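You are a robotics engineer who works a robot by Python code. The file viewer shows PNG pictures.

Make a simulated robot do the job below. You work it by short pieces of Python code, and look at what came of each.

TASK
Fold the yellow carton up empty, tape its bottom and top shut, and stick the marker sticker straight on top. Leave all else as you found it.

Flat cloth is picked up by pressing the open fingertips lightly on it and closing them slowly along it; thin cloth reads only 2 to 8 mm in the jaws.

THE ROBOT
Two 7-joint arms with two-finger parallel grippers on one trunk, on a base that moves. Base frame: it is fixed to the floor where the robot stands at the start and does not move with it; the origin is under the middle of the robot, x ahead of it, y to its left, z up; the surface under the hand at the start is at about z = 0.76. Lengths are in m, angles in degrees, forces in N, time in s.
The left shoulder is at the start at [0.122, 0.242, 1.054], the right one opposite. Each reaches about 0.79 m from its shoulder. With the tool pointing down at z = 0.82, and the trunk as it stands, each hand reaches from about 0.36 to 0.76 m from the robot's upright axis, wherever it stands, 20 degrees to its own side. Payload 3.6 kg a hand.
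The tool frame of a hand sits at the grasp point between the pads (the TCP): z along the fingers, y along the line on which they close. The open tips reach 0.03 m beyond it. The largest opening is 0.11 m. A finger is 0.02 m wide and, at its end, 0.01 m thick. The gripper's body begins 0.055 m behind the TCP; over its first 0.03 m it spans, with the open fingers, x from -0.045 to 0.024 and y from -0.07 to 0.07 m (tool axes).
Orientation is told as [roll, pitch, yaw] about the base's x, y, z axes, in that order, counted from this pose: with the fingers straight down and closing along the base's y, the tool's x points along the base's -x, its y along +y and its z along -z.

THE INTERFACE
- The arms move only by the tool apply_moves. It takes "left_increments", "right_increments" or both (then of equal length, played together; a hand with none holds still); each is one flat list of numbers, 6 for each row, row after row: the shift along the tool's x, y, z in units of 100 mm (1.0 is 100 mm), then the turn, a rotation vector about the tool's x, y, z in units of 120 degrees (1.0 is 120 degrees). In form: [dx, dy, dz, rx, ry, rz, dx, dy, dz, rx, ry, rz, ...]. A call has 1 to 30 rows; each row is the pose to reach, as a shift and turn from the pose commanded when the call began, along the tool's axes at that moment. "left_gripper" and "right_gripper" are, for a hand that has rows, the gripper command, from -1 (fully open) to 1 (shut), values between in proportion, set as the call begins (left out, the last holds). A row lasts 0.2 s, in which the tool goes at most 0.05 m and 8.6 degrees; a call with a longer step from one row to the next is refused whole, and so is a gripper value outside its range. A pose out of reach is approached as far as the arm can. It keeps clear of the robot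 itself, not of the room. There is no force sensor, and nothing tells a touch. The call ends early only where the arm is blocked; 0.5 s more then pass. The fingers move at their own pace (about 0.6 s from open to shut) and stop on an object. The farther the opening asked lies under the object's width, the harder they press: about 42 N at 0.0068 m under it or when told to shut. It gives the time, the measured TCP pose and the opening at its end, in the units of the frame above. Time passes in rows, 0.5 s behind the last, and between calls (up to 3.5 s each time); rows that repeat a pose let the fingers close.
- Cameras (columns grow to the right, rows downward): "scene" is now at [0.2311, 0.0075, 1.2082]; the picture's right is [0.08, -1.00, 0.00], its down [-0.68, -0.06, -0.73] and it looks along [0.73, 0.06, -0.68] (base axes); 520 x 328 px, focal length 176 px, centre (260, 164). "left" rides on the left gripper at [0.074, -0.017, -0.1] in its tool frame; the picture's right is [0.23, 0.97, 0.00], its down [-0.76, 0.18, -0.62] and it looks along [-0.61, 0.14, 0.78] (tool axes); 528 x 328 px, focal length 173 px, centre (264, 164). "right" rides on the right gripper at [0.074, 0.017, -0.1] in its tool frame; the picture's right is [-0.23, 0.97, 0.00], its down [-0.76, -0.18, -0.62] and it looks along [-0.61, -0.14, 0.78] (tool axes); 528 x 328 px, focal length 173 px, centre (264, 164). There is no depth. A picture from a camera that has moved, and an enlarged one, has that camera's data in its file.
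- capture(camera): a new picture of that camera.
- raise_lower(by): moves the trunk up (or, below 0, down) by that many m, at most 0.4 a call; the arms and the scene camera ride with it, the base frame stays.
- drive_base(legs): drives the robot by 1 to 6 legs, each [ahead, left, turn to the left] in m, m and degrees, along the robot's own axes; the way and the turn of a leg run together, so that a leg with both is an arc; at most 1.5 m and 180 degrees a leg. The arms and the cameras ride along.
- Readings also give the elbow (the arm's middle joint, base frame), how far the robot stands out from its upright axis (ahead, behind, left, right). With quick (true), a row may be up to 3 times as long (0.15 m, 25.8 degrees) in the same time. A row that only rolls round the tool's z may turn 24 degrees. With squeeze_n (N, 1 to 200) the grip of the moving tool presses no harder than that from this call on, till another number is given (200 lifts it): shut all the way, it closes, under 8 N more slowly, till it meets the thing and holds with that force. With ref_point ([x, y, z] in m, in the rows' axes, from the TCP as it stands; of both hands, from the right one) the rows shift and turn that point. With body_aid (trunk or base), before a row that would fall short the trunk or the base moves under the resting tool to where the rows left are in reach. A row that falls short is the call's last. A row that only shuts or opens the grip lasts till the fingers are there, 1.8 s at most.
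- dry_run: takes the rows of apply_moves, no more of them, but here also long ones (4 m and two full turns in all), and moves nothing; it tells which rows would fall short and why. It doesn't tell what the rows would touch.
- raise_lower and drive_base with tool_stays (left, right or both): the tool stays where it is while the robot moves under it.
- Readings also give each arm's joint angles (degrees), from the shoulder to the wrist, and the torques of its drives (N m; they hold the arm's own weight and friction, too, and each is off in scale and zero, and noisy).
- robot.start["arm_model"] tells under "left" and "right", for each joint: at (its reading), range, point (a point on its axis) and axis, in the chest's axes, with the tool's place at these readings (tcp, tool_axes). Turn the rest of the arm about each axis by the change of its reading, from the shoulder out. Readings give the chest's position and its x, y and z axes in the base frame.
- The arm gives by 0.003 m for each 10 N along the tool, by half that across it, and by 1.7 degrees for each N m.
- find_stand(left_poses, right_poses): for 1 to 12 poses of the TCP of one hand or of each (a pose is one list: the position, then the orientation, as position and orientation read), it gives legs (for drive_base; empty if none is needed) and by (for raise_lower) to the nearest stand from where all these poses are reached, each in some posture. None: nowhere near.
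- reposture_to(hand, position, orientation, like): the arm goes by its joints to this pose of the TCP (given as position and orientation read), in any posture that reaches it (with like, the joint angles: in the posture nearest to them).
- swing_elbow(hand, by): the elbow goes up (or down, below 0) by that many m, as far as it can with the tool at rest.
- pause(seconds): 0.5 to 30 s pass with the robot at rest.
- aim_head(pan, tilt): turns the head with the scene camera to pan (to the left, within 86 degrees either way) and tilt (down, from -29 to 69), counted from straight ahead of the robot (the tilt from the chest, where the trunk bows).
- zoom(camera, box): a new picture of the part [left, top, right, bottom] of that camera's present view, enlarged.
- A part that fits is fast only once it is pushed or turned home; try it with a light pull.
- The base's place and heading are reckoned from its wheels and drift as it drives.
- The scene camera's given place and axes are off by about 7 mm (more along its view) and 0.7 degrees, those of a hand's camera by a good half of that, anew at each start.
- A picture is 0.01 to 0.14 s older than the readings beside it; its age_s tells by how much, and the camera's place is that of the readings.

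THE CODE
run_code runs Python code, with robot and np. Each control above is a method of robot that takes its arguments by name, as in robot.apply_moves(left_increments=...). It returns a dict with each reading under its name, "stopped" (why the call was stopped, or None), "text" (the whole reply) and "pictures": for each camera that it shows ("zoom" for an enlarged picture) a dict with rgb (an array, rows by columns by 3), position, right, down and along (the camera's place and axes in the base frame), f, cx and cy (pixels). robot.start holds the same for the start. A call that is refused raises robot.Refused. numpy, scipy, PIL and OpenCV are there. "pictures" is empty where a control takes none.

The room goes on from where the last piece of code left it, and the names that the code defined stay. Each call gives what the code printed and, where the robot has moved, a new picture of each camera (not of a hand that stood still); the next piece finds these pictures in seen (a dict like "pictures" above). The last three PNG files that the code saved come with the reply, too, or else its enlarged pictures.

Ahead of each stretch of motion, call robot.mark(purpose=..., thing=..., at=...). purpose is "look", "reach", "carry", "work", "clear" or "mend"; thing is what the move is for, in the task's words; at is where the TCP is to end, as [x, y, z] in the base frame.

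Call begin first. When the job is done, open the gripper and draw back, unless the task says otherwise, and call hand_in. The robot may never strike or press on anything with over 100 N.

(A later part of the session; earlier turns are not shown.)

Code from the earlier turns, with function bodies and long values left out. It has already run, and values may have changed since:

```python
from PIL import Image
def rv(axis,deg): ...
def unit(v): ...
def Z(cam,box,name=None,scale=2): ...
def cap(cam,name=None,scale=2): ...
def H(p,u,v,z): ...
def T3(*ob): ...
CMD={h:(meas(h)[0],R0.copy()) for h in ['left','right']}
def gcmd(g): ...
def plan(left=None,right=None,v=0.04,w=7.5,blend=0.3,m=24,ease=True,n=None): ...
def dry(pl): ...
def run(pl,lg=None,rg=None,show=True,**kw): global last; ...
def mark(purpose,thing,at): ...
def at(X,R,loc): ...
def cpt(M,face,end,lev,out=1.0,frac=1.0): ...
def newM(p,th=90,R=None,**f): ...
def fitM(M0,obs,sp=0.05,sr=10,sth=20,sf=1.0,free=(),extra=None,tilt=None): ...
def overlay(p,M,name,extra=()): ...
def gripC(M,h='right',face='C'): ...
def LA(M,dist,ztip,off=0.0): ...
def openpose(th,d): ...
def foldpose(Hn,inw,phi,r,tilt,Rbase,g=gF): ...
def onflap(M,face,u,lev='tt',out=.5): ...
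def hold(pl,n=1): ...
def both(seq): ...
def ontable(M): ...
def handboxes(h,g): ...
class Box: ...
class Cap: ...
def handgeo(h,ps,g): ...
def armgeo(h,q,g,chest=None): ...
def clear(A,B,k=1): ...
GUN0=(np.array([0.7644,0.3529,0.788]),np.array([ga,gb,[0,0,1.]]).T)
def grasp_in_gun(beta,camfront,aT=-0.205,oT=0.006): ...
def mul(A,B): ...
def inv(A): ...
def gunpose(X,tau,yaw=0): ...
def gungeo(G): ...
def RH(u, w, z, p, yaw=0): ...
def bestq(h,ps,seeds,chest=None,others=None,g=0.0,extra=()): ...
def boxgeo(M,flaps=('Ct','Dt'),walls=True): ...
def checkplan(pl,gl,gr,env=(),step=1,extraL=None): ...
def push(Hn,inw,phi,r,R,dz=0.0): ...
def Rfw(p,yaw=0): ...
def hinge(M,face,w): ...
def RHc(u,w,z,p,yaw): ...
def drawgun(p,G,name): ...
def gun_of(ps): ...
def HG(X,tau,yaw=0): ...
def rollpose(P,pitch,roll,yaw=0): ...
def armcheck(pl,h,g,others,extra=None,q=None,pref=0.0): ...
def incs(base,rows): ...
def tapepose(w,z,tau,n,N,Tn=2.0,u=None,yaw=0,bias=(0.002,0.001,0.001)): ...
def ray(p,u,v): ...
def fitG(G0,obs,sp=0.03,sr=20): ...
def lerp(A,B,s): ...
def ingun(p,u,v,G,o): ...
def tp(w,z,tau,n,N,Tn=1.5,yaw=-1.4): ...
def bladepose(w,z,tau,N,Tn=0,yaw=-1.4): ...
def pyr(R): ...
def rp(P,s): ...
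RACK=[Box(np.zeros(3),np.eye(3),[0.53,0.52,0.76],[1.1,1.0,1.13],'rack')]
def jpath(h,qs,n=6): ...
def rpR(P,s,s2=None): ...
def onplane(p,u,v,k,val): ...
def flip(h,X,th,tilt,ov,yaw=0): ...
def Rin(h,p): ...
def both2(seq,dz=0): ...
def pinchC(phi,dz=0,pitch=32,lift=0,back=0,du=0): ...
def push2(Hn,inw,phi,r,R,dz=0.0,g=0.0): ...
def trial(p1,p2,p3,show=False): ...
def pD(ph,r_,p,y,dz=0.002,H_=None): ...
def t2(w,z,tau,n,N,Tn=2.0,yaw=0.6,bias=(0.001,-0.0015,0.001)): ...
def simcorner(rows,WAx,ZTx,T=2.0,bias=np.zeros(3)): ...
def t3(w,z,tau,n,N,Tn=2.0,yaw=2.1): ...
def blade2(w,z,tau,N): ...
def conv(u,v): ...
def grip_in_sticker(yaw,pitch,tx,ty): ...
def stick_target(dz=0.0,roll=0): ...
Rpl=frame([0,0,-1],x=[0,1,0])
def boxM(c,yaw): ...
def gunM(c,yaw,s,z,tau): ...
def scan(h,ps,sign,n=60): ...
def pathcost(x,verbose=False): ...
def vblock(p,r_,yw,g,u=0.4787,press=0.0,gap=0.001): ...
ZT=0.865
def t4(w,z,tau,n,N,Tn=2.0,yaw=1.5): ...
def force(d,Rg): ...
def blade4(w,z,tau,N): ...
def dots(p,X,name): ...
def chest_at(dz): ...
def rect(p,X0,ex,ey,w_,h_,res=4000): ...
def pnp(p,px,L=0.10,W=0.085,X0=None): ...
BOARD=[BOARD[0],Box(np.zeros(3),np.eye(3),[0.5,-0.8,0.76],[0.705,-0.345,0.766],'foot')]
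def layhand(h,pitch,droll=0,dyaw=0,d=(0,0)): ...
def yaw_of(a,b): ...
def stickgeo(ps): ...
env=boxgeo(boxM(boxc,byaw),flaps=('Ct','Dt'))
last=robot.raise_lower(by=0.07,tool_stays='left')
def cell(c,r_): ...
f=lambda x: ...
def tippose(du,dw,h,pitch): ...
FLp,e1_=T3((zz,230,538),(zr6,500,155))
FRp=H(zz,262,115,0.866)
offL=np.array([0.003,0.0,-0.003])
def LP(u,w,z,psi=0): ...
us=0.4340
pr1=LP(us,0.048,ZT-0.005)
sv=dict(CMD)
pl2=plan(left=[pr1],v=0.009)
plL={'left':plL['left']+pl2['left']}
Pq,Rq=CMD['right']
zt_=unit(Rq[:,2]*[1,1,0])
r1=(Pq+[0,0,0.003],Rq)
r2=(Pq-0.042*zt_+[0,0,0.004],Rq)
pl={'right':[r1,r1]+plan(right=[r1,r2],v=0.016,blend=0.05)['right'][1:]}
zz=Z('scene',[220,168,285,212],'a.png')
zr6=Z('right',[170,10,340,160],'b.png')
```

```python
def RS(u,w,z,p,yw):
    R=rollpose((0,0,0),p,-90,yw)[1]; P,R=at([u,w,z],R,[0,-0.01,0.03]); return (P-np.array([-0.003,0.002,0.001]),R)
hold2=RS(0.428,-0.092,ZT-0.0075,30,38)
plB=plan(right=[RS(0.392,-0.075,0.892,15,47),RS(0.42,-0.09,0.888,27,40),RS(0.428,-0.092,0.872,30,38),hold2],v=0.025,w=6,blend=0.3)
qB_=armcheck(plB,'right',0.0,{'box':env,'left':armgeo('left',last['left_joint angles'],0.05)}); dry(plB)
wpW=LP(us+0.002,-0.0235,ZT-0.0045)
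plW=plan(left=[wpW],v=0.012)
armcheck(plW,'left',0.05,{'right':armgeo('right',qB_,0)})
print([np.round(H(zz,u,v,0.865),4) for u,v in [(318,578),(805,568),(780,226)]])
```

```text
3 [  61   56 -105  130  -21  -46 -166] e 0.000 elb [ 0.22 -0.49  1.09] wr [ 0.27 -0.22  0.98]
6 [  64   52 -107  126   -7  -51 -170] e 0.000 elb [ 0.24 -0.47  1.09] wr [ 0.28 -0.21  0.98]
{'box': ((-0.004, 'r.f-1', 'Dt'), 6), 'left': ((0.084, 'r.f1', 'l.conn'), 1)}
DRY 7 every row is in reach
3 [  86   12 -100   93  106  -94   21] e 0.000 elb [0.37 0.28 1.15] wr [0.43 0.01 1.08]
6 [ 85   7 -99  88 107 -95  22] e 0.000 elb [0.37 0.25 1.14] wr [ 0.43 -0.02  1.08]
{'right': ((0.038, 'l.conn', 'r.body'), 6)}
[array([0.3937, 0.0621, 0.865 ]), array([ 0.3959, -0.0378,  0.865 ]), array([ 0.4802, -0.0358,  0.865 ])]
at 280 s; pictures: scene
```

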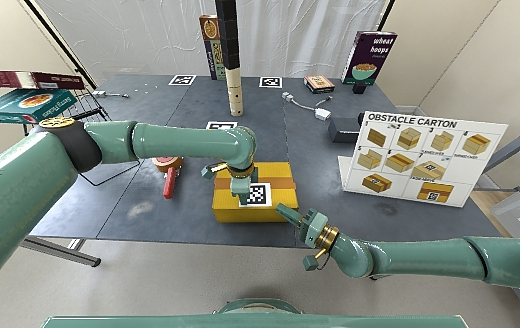

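```python
def RS(u,w,z,p,yw,r_=-90):
    R=rollpose((0,0,0),p,r_,yw)[1]; P,R=at([u,w,z+0.01*abs(np.cos(np.radians(r_)))*0.8],R,[0,-0.01,0.03]); return (P-np.array([-0.003,0.002,0.001]),R)
hold2=RS(0.428,-0.094,ZT-0.0075,26,40,-76)
plB=plan(right=[RS(0.392,-0.076,0.892,14,47,-85),RS(0.42,-0.092,0.888,23,42,-78),RS(0.428,-0.094,0.872,26,40,-76),hold2],v=0.02,w=6,blend=0.3)
qB_=armcheck(plB,'right',0.0,{'box':env,'left':armgeo('left',last['left_joint angles'],0.05)}); print(clear([x for x in armgeo('right',qB_,0) if x.name[2] not in 'fF' or x.name=='r.fore'],env,2))
wpW=LP(0.4385,-0.0235,ZT-0.0045); plW=plan(left=[wpW],v=0.012)
armcheck(plW,'left',0.05,{'right':armgeo('right',qB_,0)})
assert qB_[6]>-160
mark('work','yellow carton (steady it for the wipe)',hold2[0])
run(plB,rg=gcmd(0.0))
mark('work','marker sticker (wipe it down)',wpW[0])
run(plW)
zz=Z('scene',[220,168,285,212],'a.png'); gL=cap('left','c.png')
```

```text
3 [  58   58 -103  129  -28  -42 -154] e 0.000 elb [ 0.21 -0.49  1.09] wr [ 0.27 -0.23  0.97]
6 [  59   55 -103  125  -17  -44 -155] e 0.000 elb [ 0.22 -0.48  1.08] wr [ 0.28 -0.22  0.96]
{'box': ((-0.004, 'r.f-1', 'Dt'), 6), 'left': ((0.084, 'r.f1', 'l.conn'), 1)}
[(0.041, 'r.body', 'Dw'), (0.043, 'r.body', 'Bw')]
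3 [  86   12 -100   93  106  -94   21] e 0.000 elb [0.37 0.28 1.15] wr [0.43 0.01 1.08]
6 [ 85   7 -99  88 107 -95  21] e 0.000 elb [0.37 0.25 1.14] wr [ 0.44 -0.02  1.08]
{'right': ((0.054, 'l.conn', 'r.body'), 6)}
left P [0.4325 0.0458 0.8938] err mm [ 1.5 -2.2  0.8] rot err [-0.3 -0.1 -0. ] w 0.0496 q [85.7, 19.7, -99.5, 98.7, 105.2, -93.5, 19.1] elb [0.36 0.32 1.15]
right P [ 0.4128 -0.1111  0.8853] err mm [-2.4  1.3  5. ] rot err [-0.1 -0.4  0.3] w 0.0001 q [59.5, 55.0, -102.9, 125.6, -16.7, -44.8, -155.0] elb [ 0.22 -0.48  1.09]
t 281.8 stopped None chest [0.0443 0.0009 1.2148]
left P [ 0.4359 -0.0254  0.8958] err mm [ 0.4 -1.9  2.3] rot err [ 0.   0.1 -0.1] w 0.0502 q [85.5, 6.7, -99.2, 87.2, 107.4, -94.6, 20.9] elb [0.37 0.25 1.15]
right P [ 0.4139 -0.1118  0.885 ] err mm [-1.2  0.6  4.7] rot err [-0.2 -0.6 -0.1] w 0.0001 q [59.4, 55.0, -102.8, 125.7, -16.7, -45.3, -155.0] elb [ 0.22 -0.48  1.09]
t 283.4 stopped None chest [0.0447 0.001  1.2146]
at 283 s; pictures: scene, right, left, a.png, c.png
```

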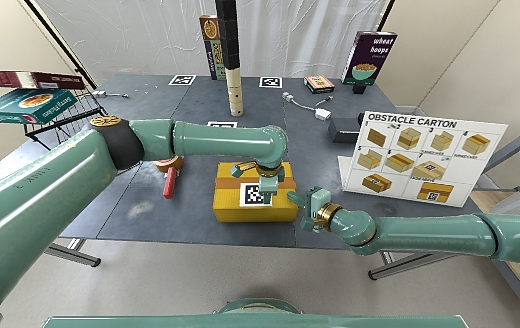

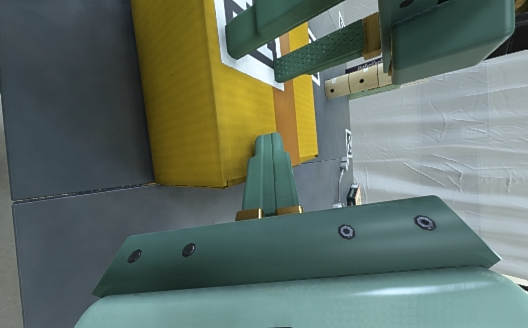

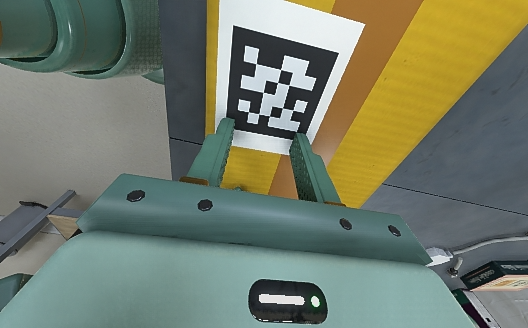

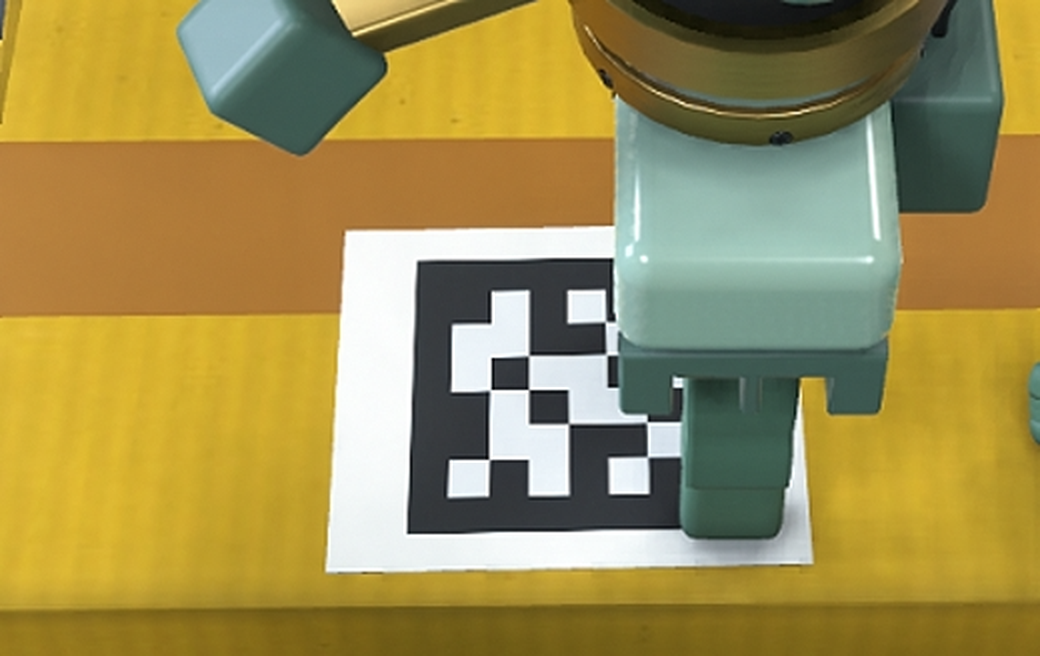

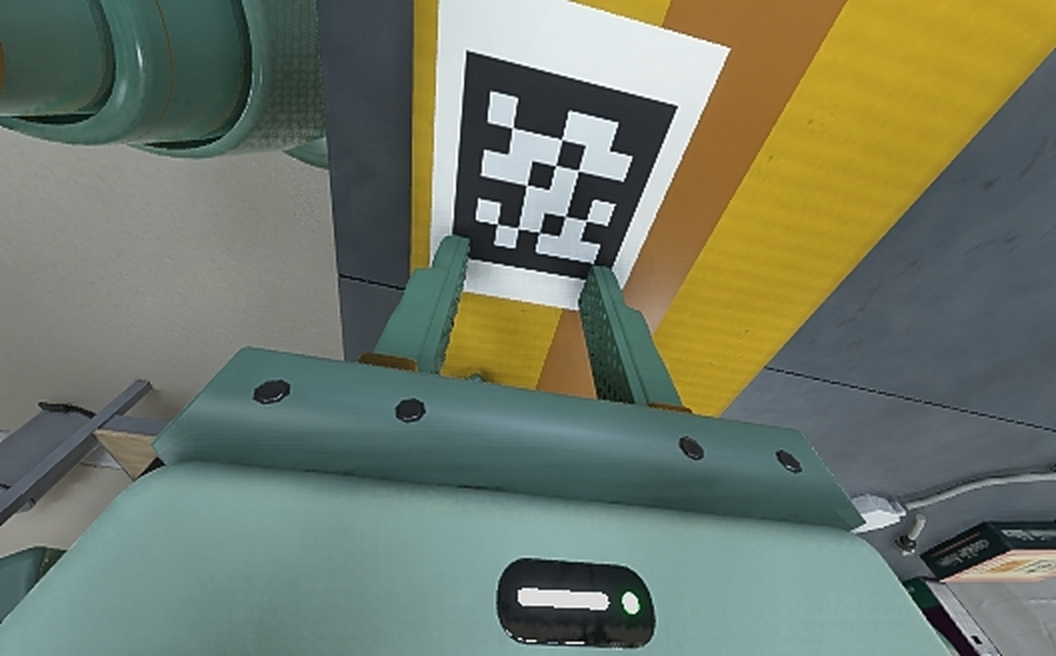

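```python
w1=LP(0.4395,-0.027,ZT-0.0045); w2=LP(0.438,0.0555,ZT-0.005)
sv=dict(CMD); CMD['left']=w1; p2=plan(left=[w2],v=0.012); CMD.update(sv)
pl={'left':[w1,w1]+p2['left']}
mark('work','marker sticker (wipe its middle down)',w2[0])
run(pl,lg=gcmd(0.011))
zz=Z('scene',[220,168,285,212],'a.png'); gR=cap('right','c.png')
```

```text
left P [0.4356 0.0527 0.8954] err mm [ 0.6 -2.8  2.4] rot err [-0.9  0.  -0. ] w 0.011 q [85.6, 21.0, -99.2, 99.0, 105.1, -93.0, 17.8] elb [0.36 0.33 1.15]
right P [ 0.4124 -0.1093  0.8855] err mm [-2.8  3.2  5.2] rot err [ 0.1 -0.5  0.2] w 0.0001 q [59.4, 54.9, -102.8, 125.6, -16.9, -44.9, -154.9] elb [ 0.22 -0.48  1.08]
t 285.8 stopped None chest [0.0446 0.0009 1.2146]
at 286 s; pictures: scene, left, a.png, c.png
```

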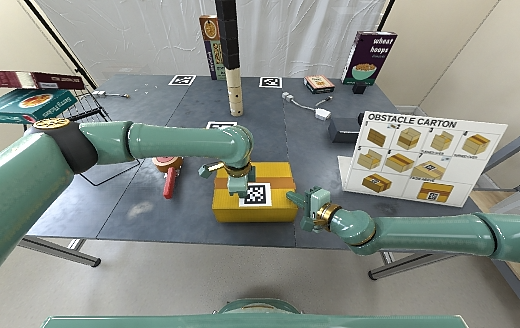

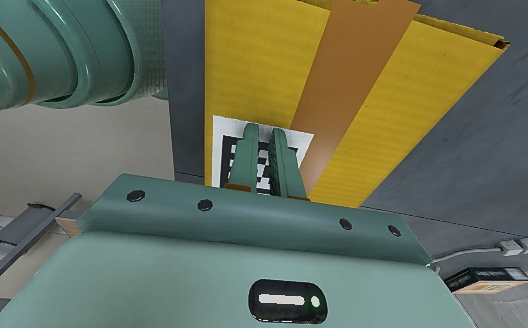

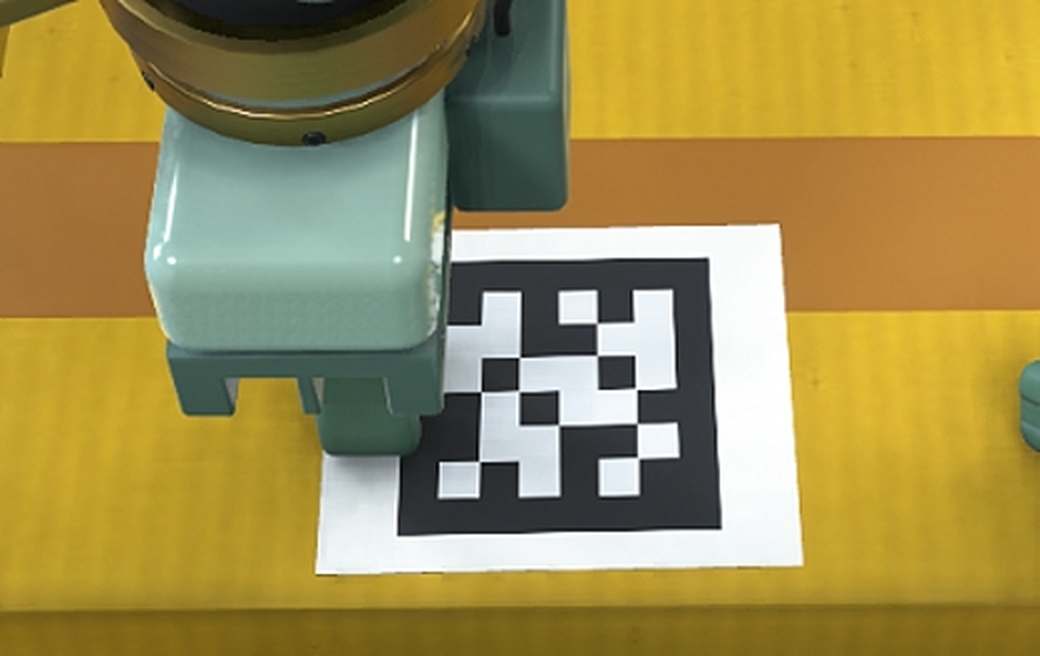

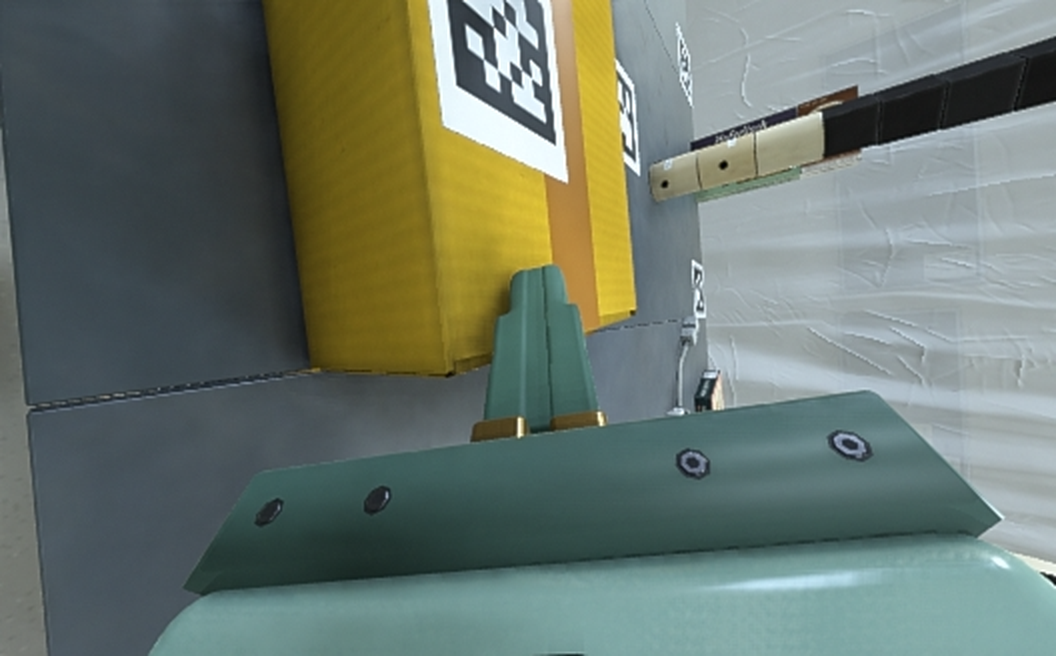

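```python
Pl,Rl=CMD['left']; Pr,Rr=CMD['right']
L1=(Pl+[0,0.004,0.028],Rl); L2=(Pl+[-0.003,0.05,0.06],Rl); L3=(np.array([0.425,0.23,1.01]),Rl)
Q1=(Pr+[-0.004,-0.008,0.028],Rr); Q2=(Pr+[-0.008,-0.06,0.065],Rr); Q3=rollpose((0.40,-0.27,0.975),26,-70,36)
pA=plan(left=[L1,L2],right=[Q1,Q2],v=0.035)
sv=dict(CMD); CMD['left']=L2; CMD['right']=Q2; pB=plan(left=[L3],right=[Q3],v=0.045); CMD.update(sv)
al={h:pA[h]+pB[h] for h in pA}
armcheck({'right':pB['right']},'right',0.11,{'box':env,'board':BOARD}); armcheck(al,'left',0.11,{'gun':gungeo(GUN0),'rack':RACK}); dry(al)
mark('clear','yellow carton',L3[0])
run(pA,show=False); run(pB,lg=-1.0,rg=-1.0)
mS=Z('scene',[200,150,320,235],'a.png'); gR=cap('right','b.png'); gL=cap('left','c.png')
```

```text
3 [  70   88 -102  136  -18  -18 -155] e 0.000 elb [ 0.09 -0.55  1.19] wr [ 0.26 -0.36  1.05]
4 [  70   91 -101  135  -20  -16 -154] e 0.000 elb [ 0.08 -0.55  1.2 ] wr [ 0.26 -0.37  1.06]
{'box': ((0.047, 'r.f-1', 'Bw'), 0), 'board': ((0.183, 'r.f-1', 'board'), 4)}
3 [ 93  31 -98 108 113 -98  18] e 0.000 elb [0.35 0.38 1.19] wr [0.43 0.11 1.14]
7 [  99   51  -96  117  121 -103    8] e 0.000 elb [0.28 0.47 1.22] wr [0.43 0.22 1.19]
8 [ 100   53  -96  117  122 -104    7] e 0.000 elb [0.27 0.48 1.22] wr [0.43 0.23 1.2 ]
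{'gun': ((0.194, 'l.f1', 'g.handle'), 8), 'rack': ((0.179, 'l.elbow', 'rack'), 4)}
DRY 9 every row is in reach
left P [0.4254 0.2314 1.0077] err mm [ 0.4  1.4 -2.3] rot err [-0.4 -0.2 -0.2] w 0.11 q [99.6, 53.9, -95.8, 118.2, 121.7, -103.2, 6.4] elb [0.28 0.48 1.22]
right P [ 0.3974 -0.2676  0.9771] err mm [-2.6  2.4  2.1] rot err [-0.3  0.3 -0.2] w 0.11 q [69.5, 91.3, -100.1, 136.8, -16.9, -16.9, -156.5] elb [ 0.08 -0.55  1.2 ]
t 288.5 stopped None chest [0.0467 0.0013 1.2151]
at 288 s; pictures: scene, right, left, a.png, b.png, c.png
```

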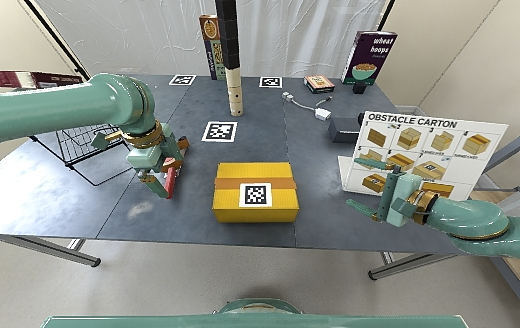

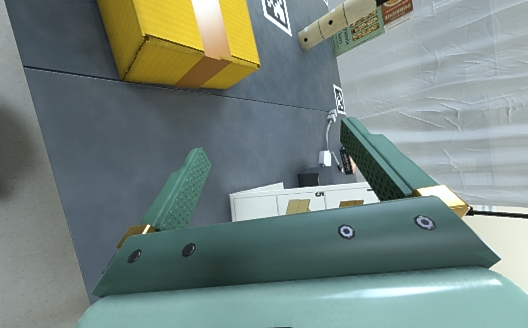

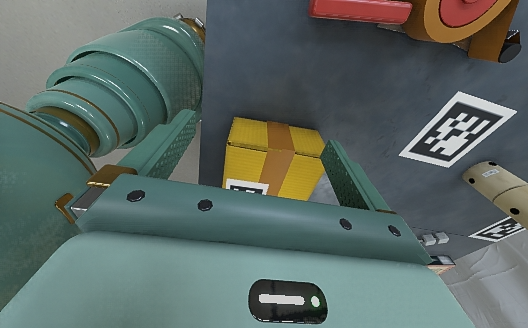

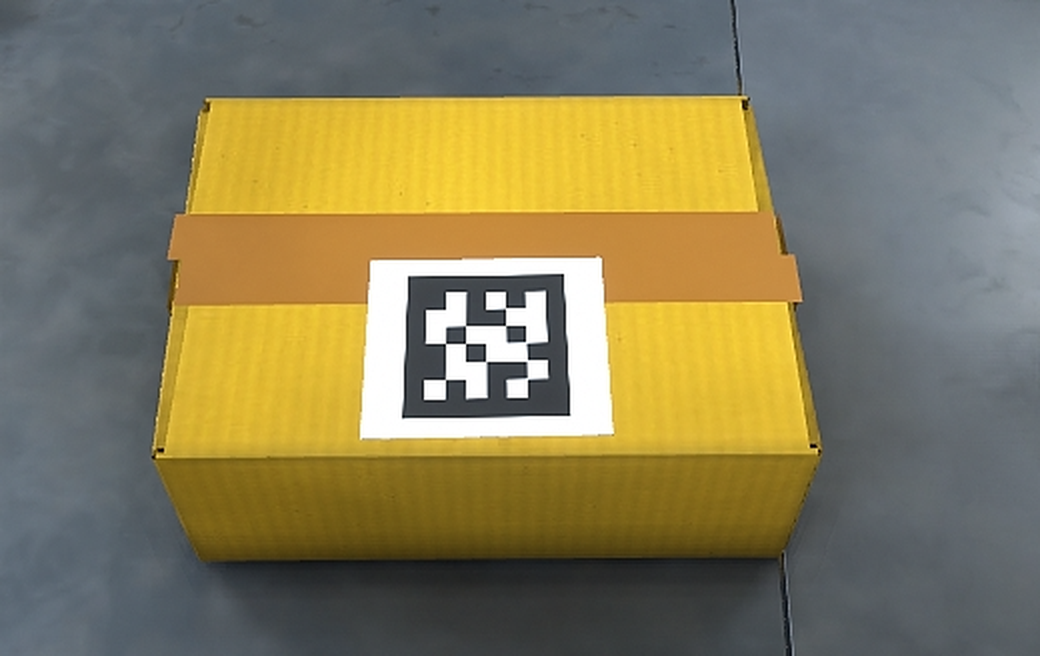

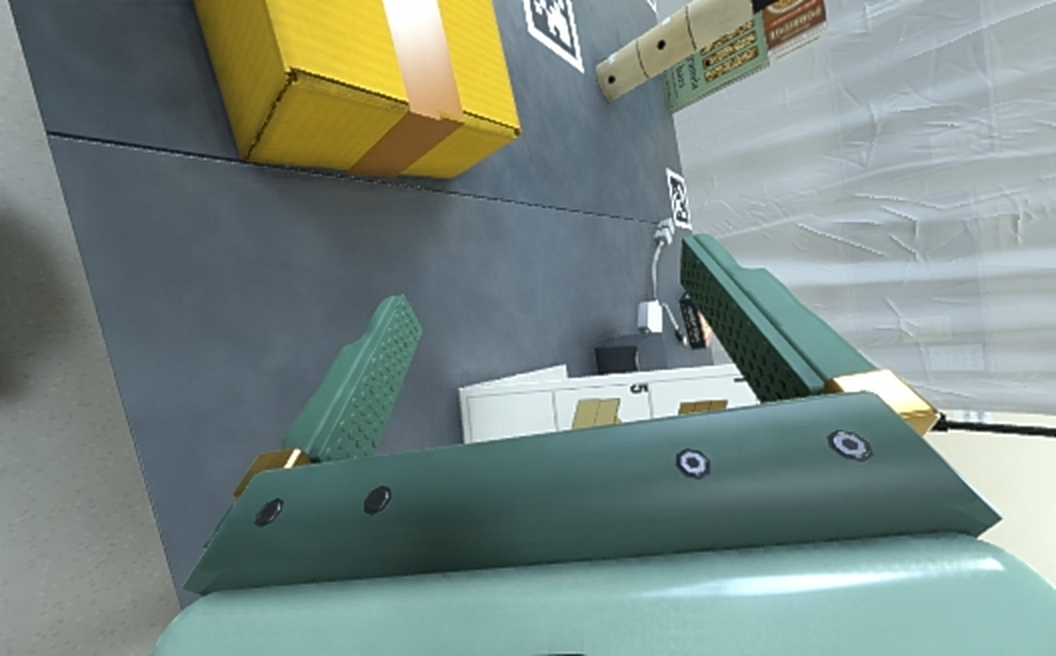

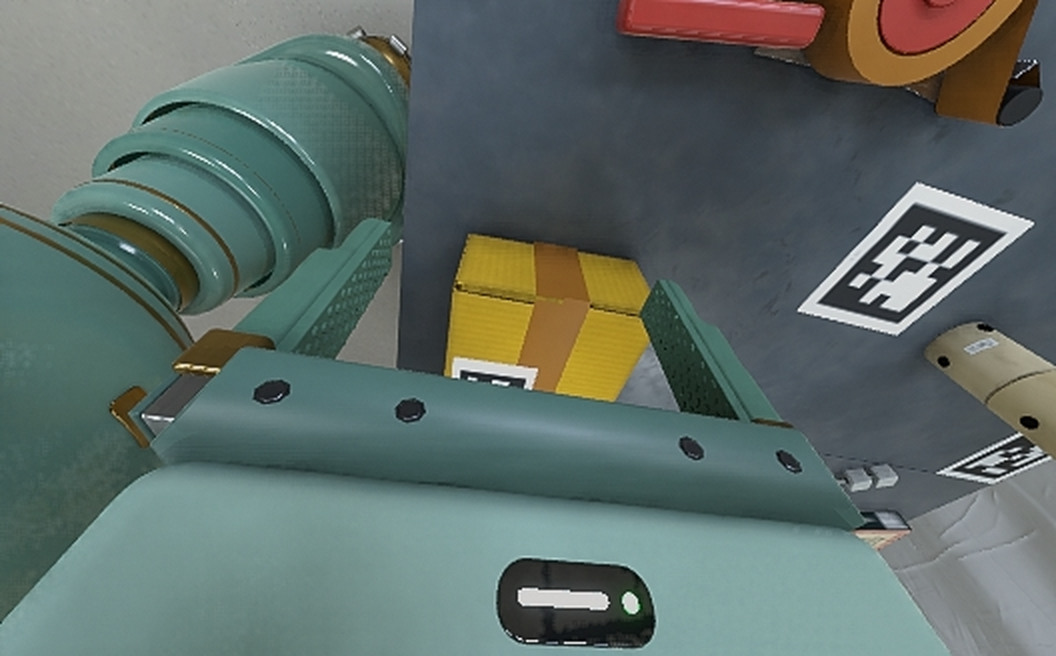

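```python
zz=Z('scene',[228,178,282,212],'a.png')
Sg=[H(mS,u,v,0.866) for u,v in [(370,260),(602,257),(613,435),(360,438)]]; Bx=[H(mS,u,v,0.861) for u,v in [(204,100),(750,96),(822,451),(153,458)]]
print(np.round(Sg,4),np.round(Bx,4))
print('sticker',yaw_of(Sg[0],Sg[1]),yaw_of(Sg[3],Sg[2]),'carton',yaw_of(Bx[0],Bx[1]),yaw_of(Bx[3],Bx[2]),'centre offset',np.mean(Sg,0)-np.mean(Bx,0))
s0=robot.start['pictures']['scene']['rgb']; sN=cap('scene')['rgb']
Image.fromarray(np.vstack([s0,sN])).resize((1040,1312),Image.LANCZOS).save('b.png')
```

```text
[[ 0.4774  0.063   0.866 ]
 [ 0.479  -0.0379  0.866 ]
 [ 0.3946 -0.0389  0.866 ]
 [ 0.3933  0.0611  0.866 ]] [[ 0.5732  0.1503  0.861 ]
 [ 0.5758 -0.1139  0.861 ]
 [ 0.3902 -0.1218  0.861 ]
 [ 0.3873  0.1428  0.861 ]]
sticker 0.888240754006403 0.7184107530680437 carton 0.5776696205352271 0.6236079178723908 centre offset [-0.0455 -0.0025  0.005 ]
at 288 s; pictures: a.png, b.png
```

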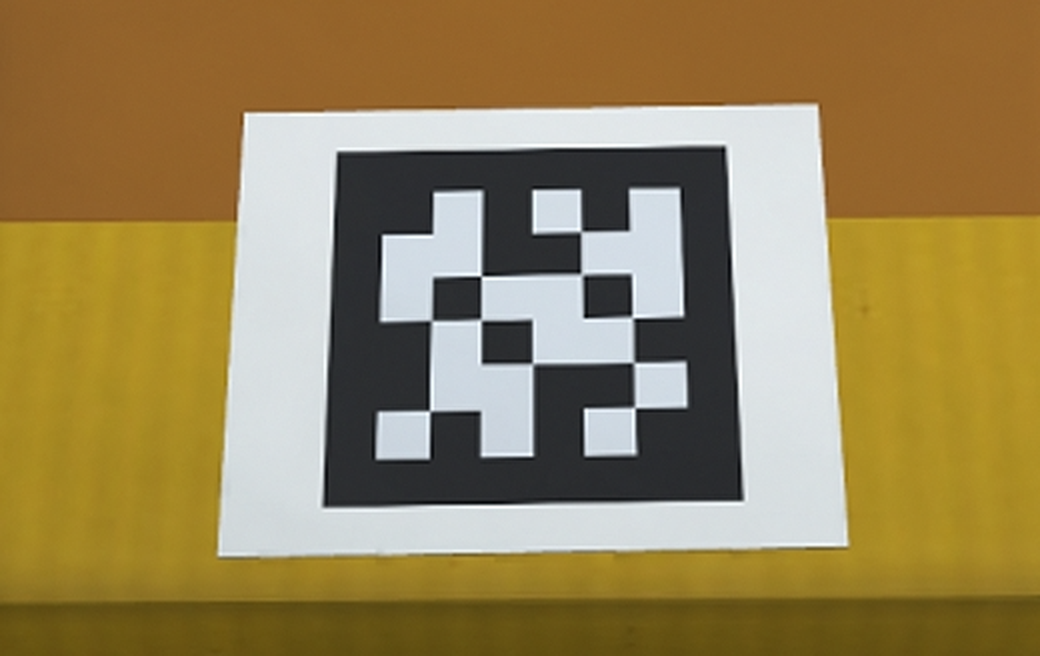

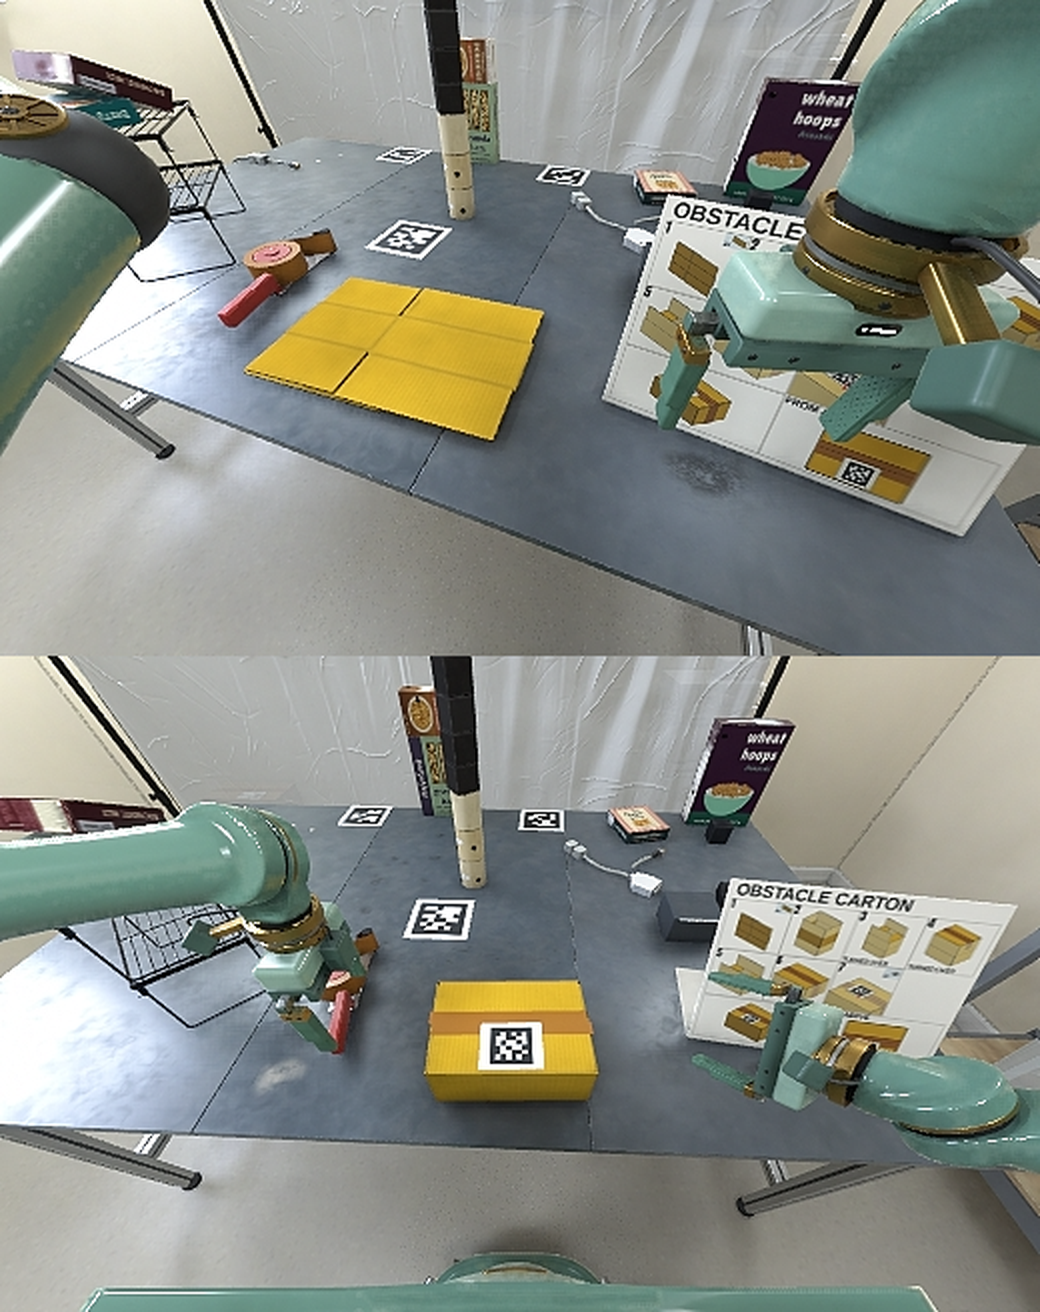

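Request:
hand_in()

```text
Handed in.
```

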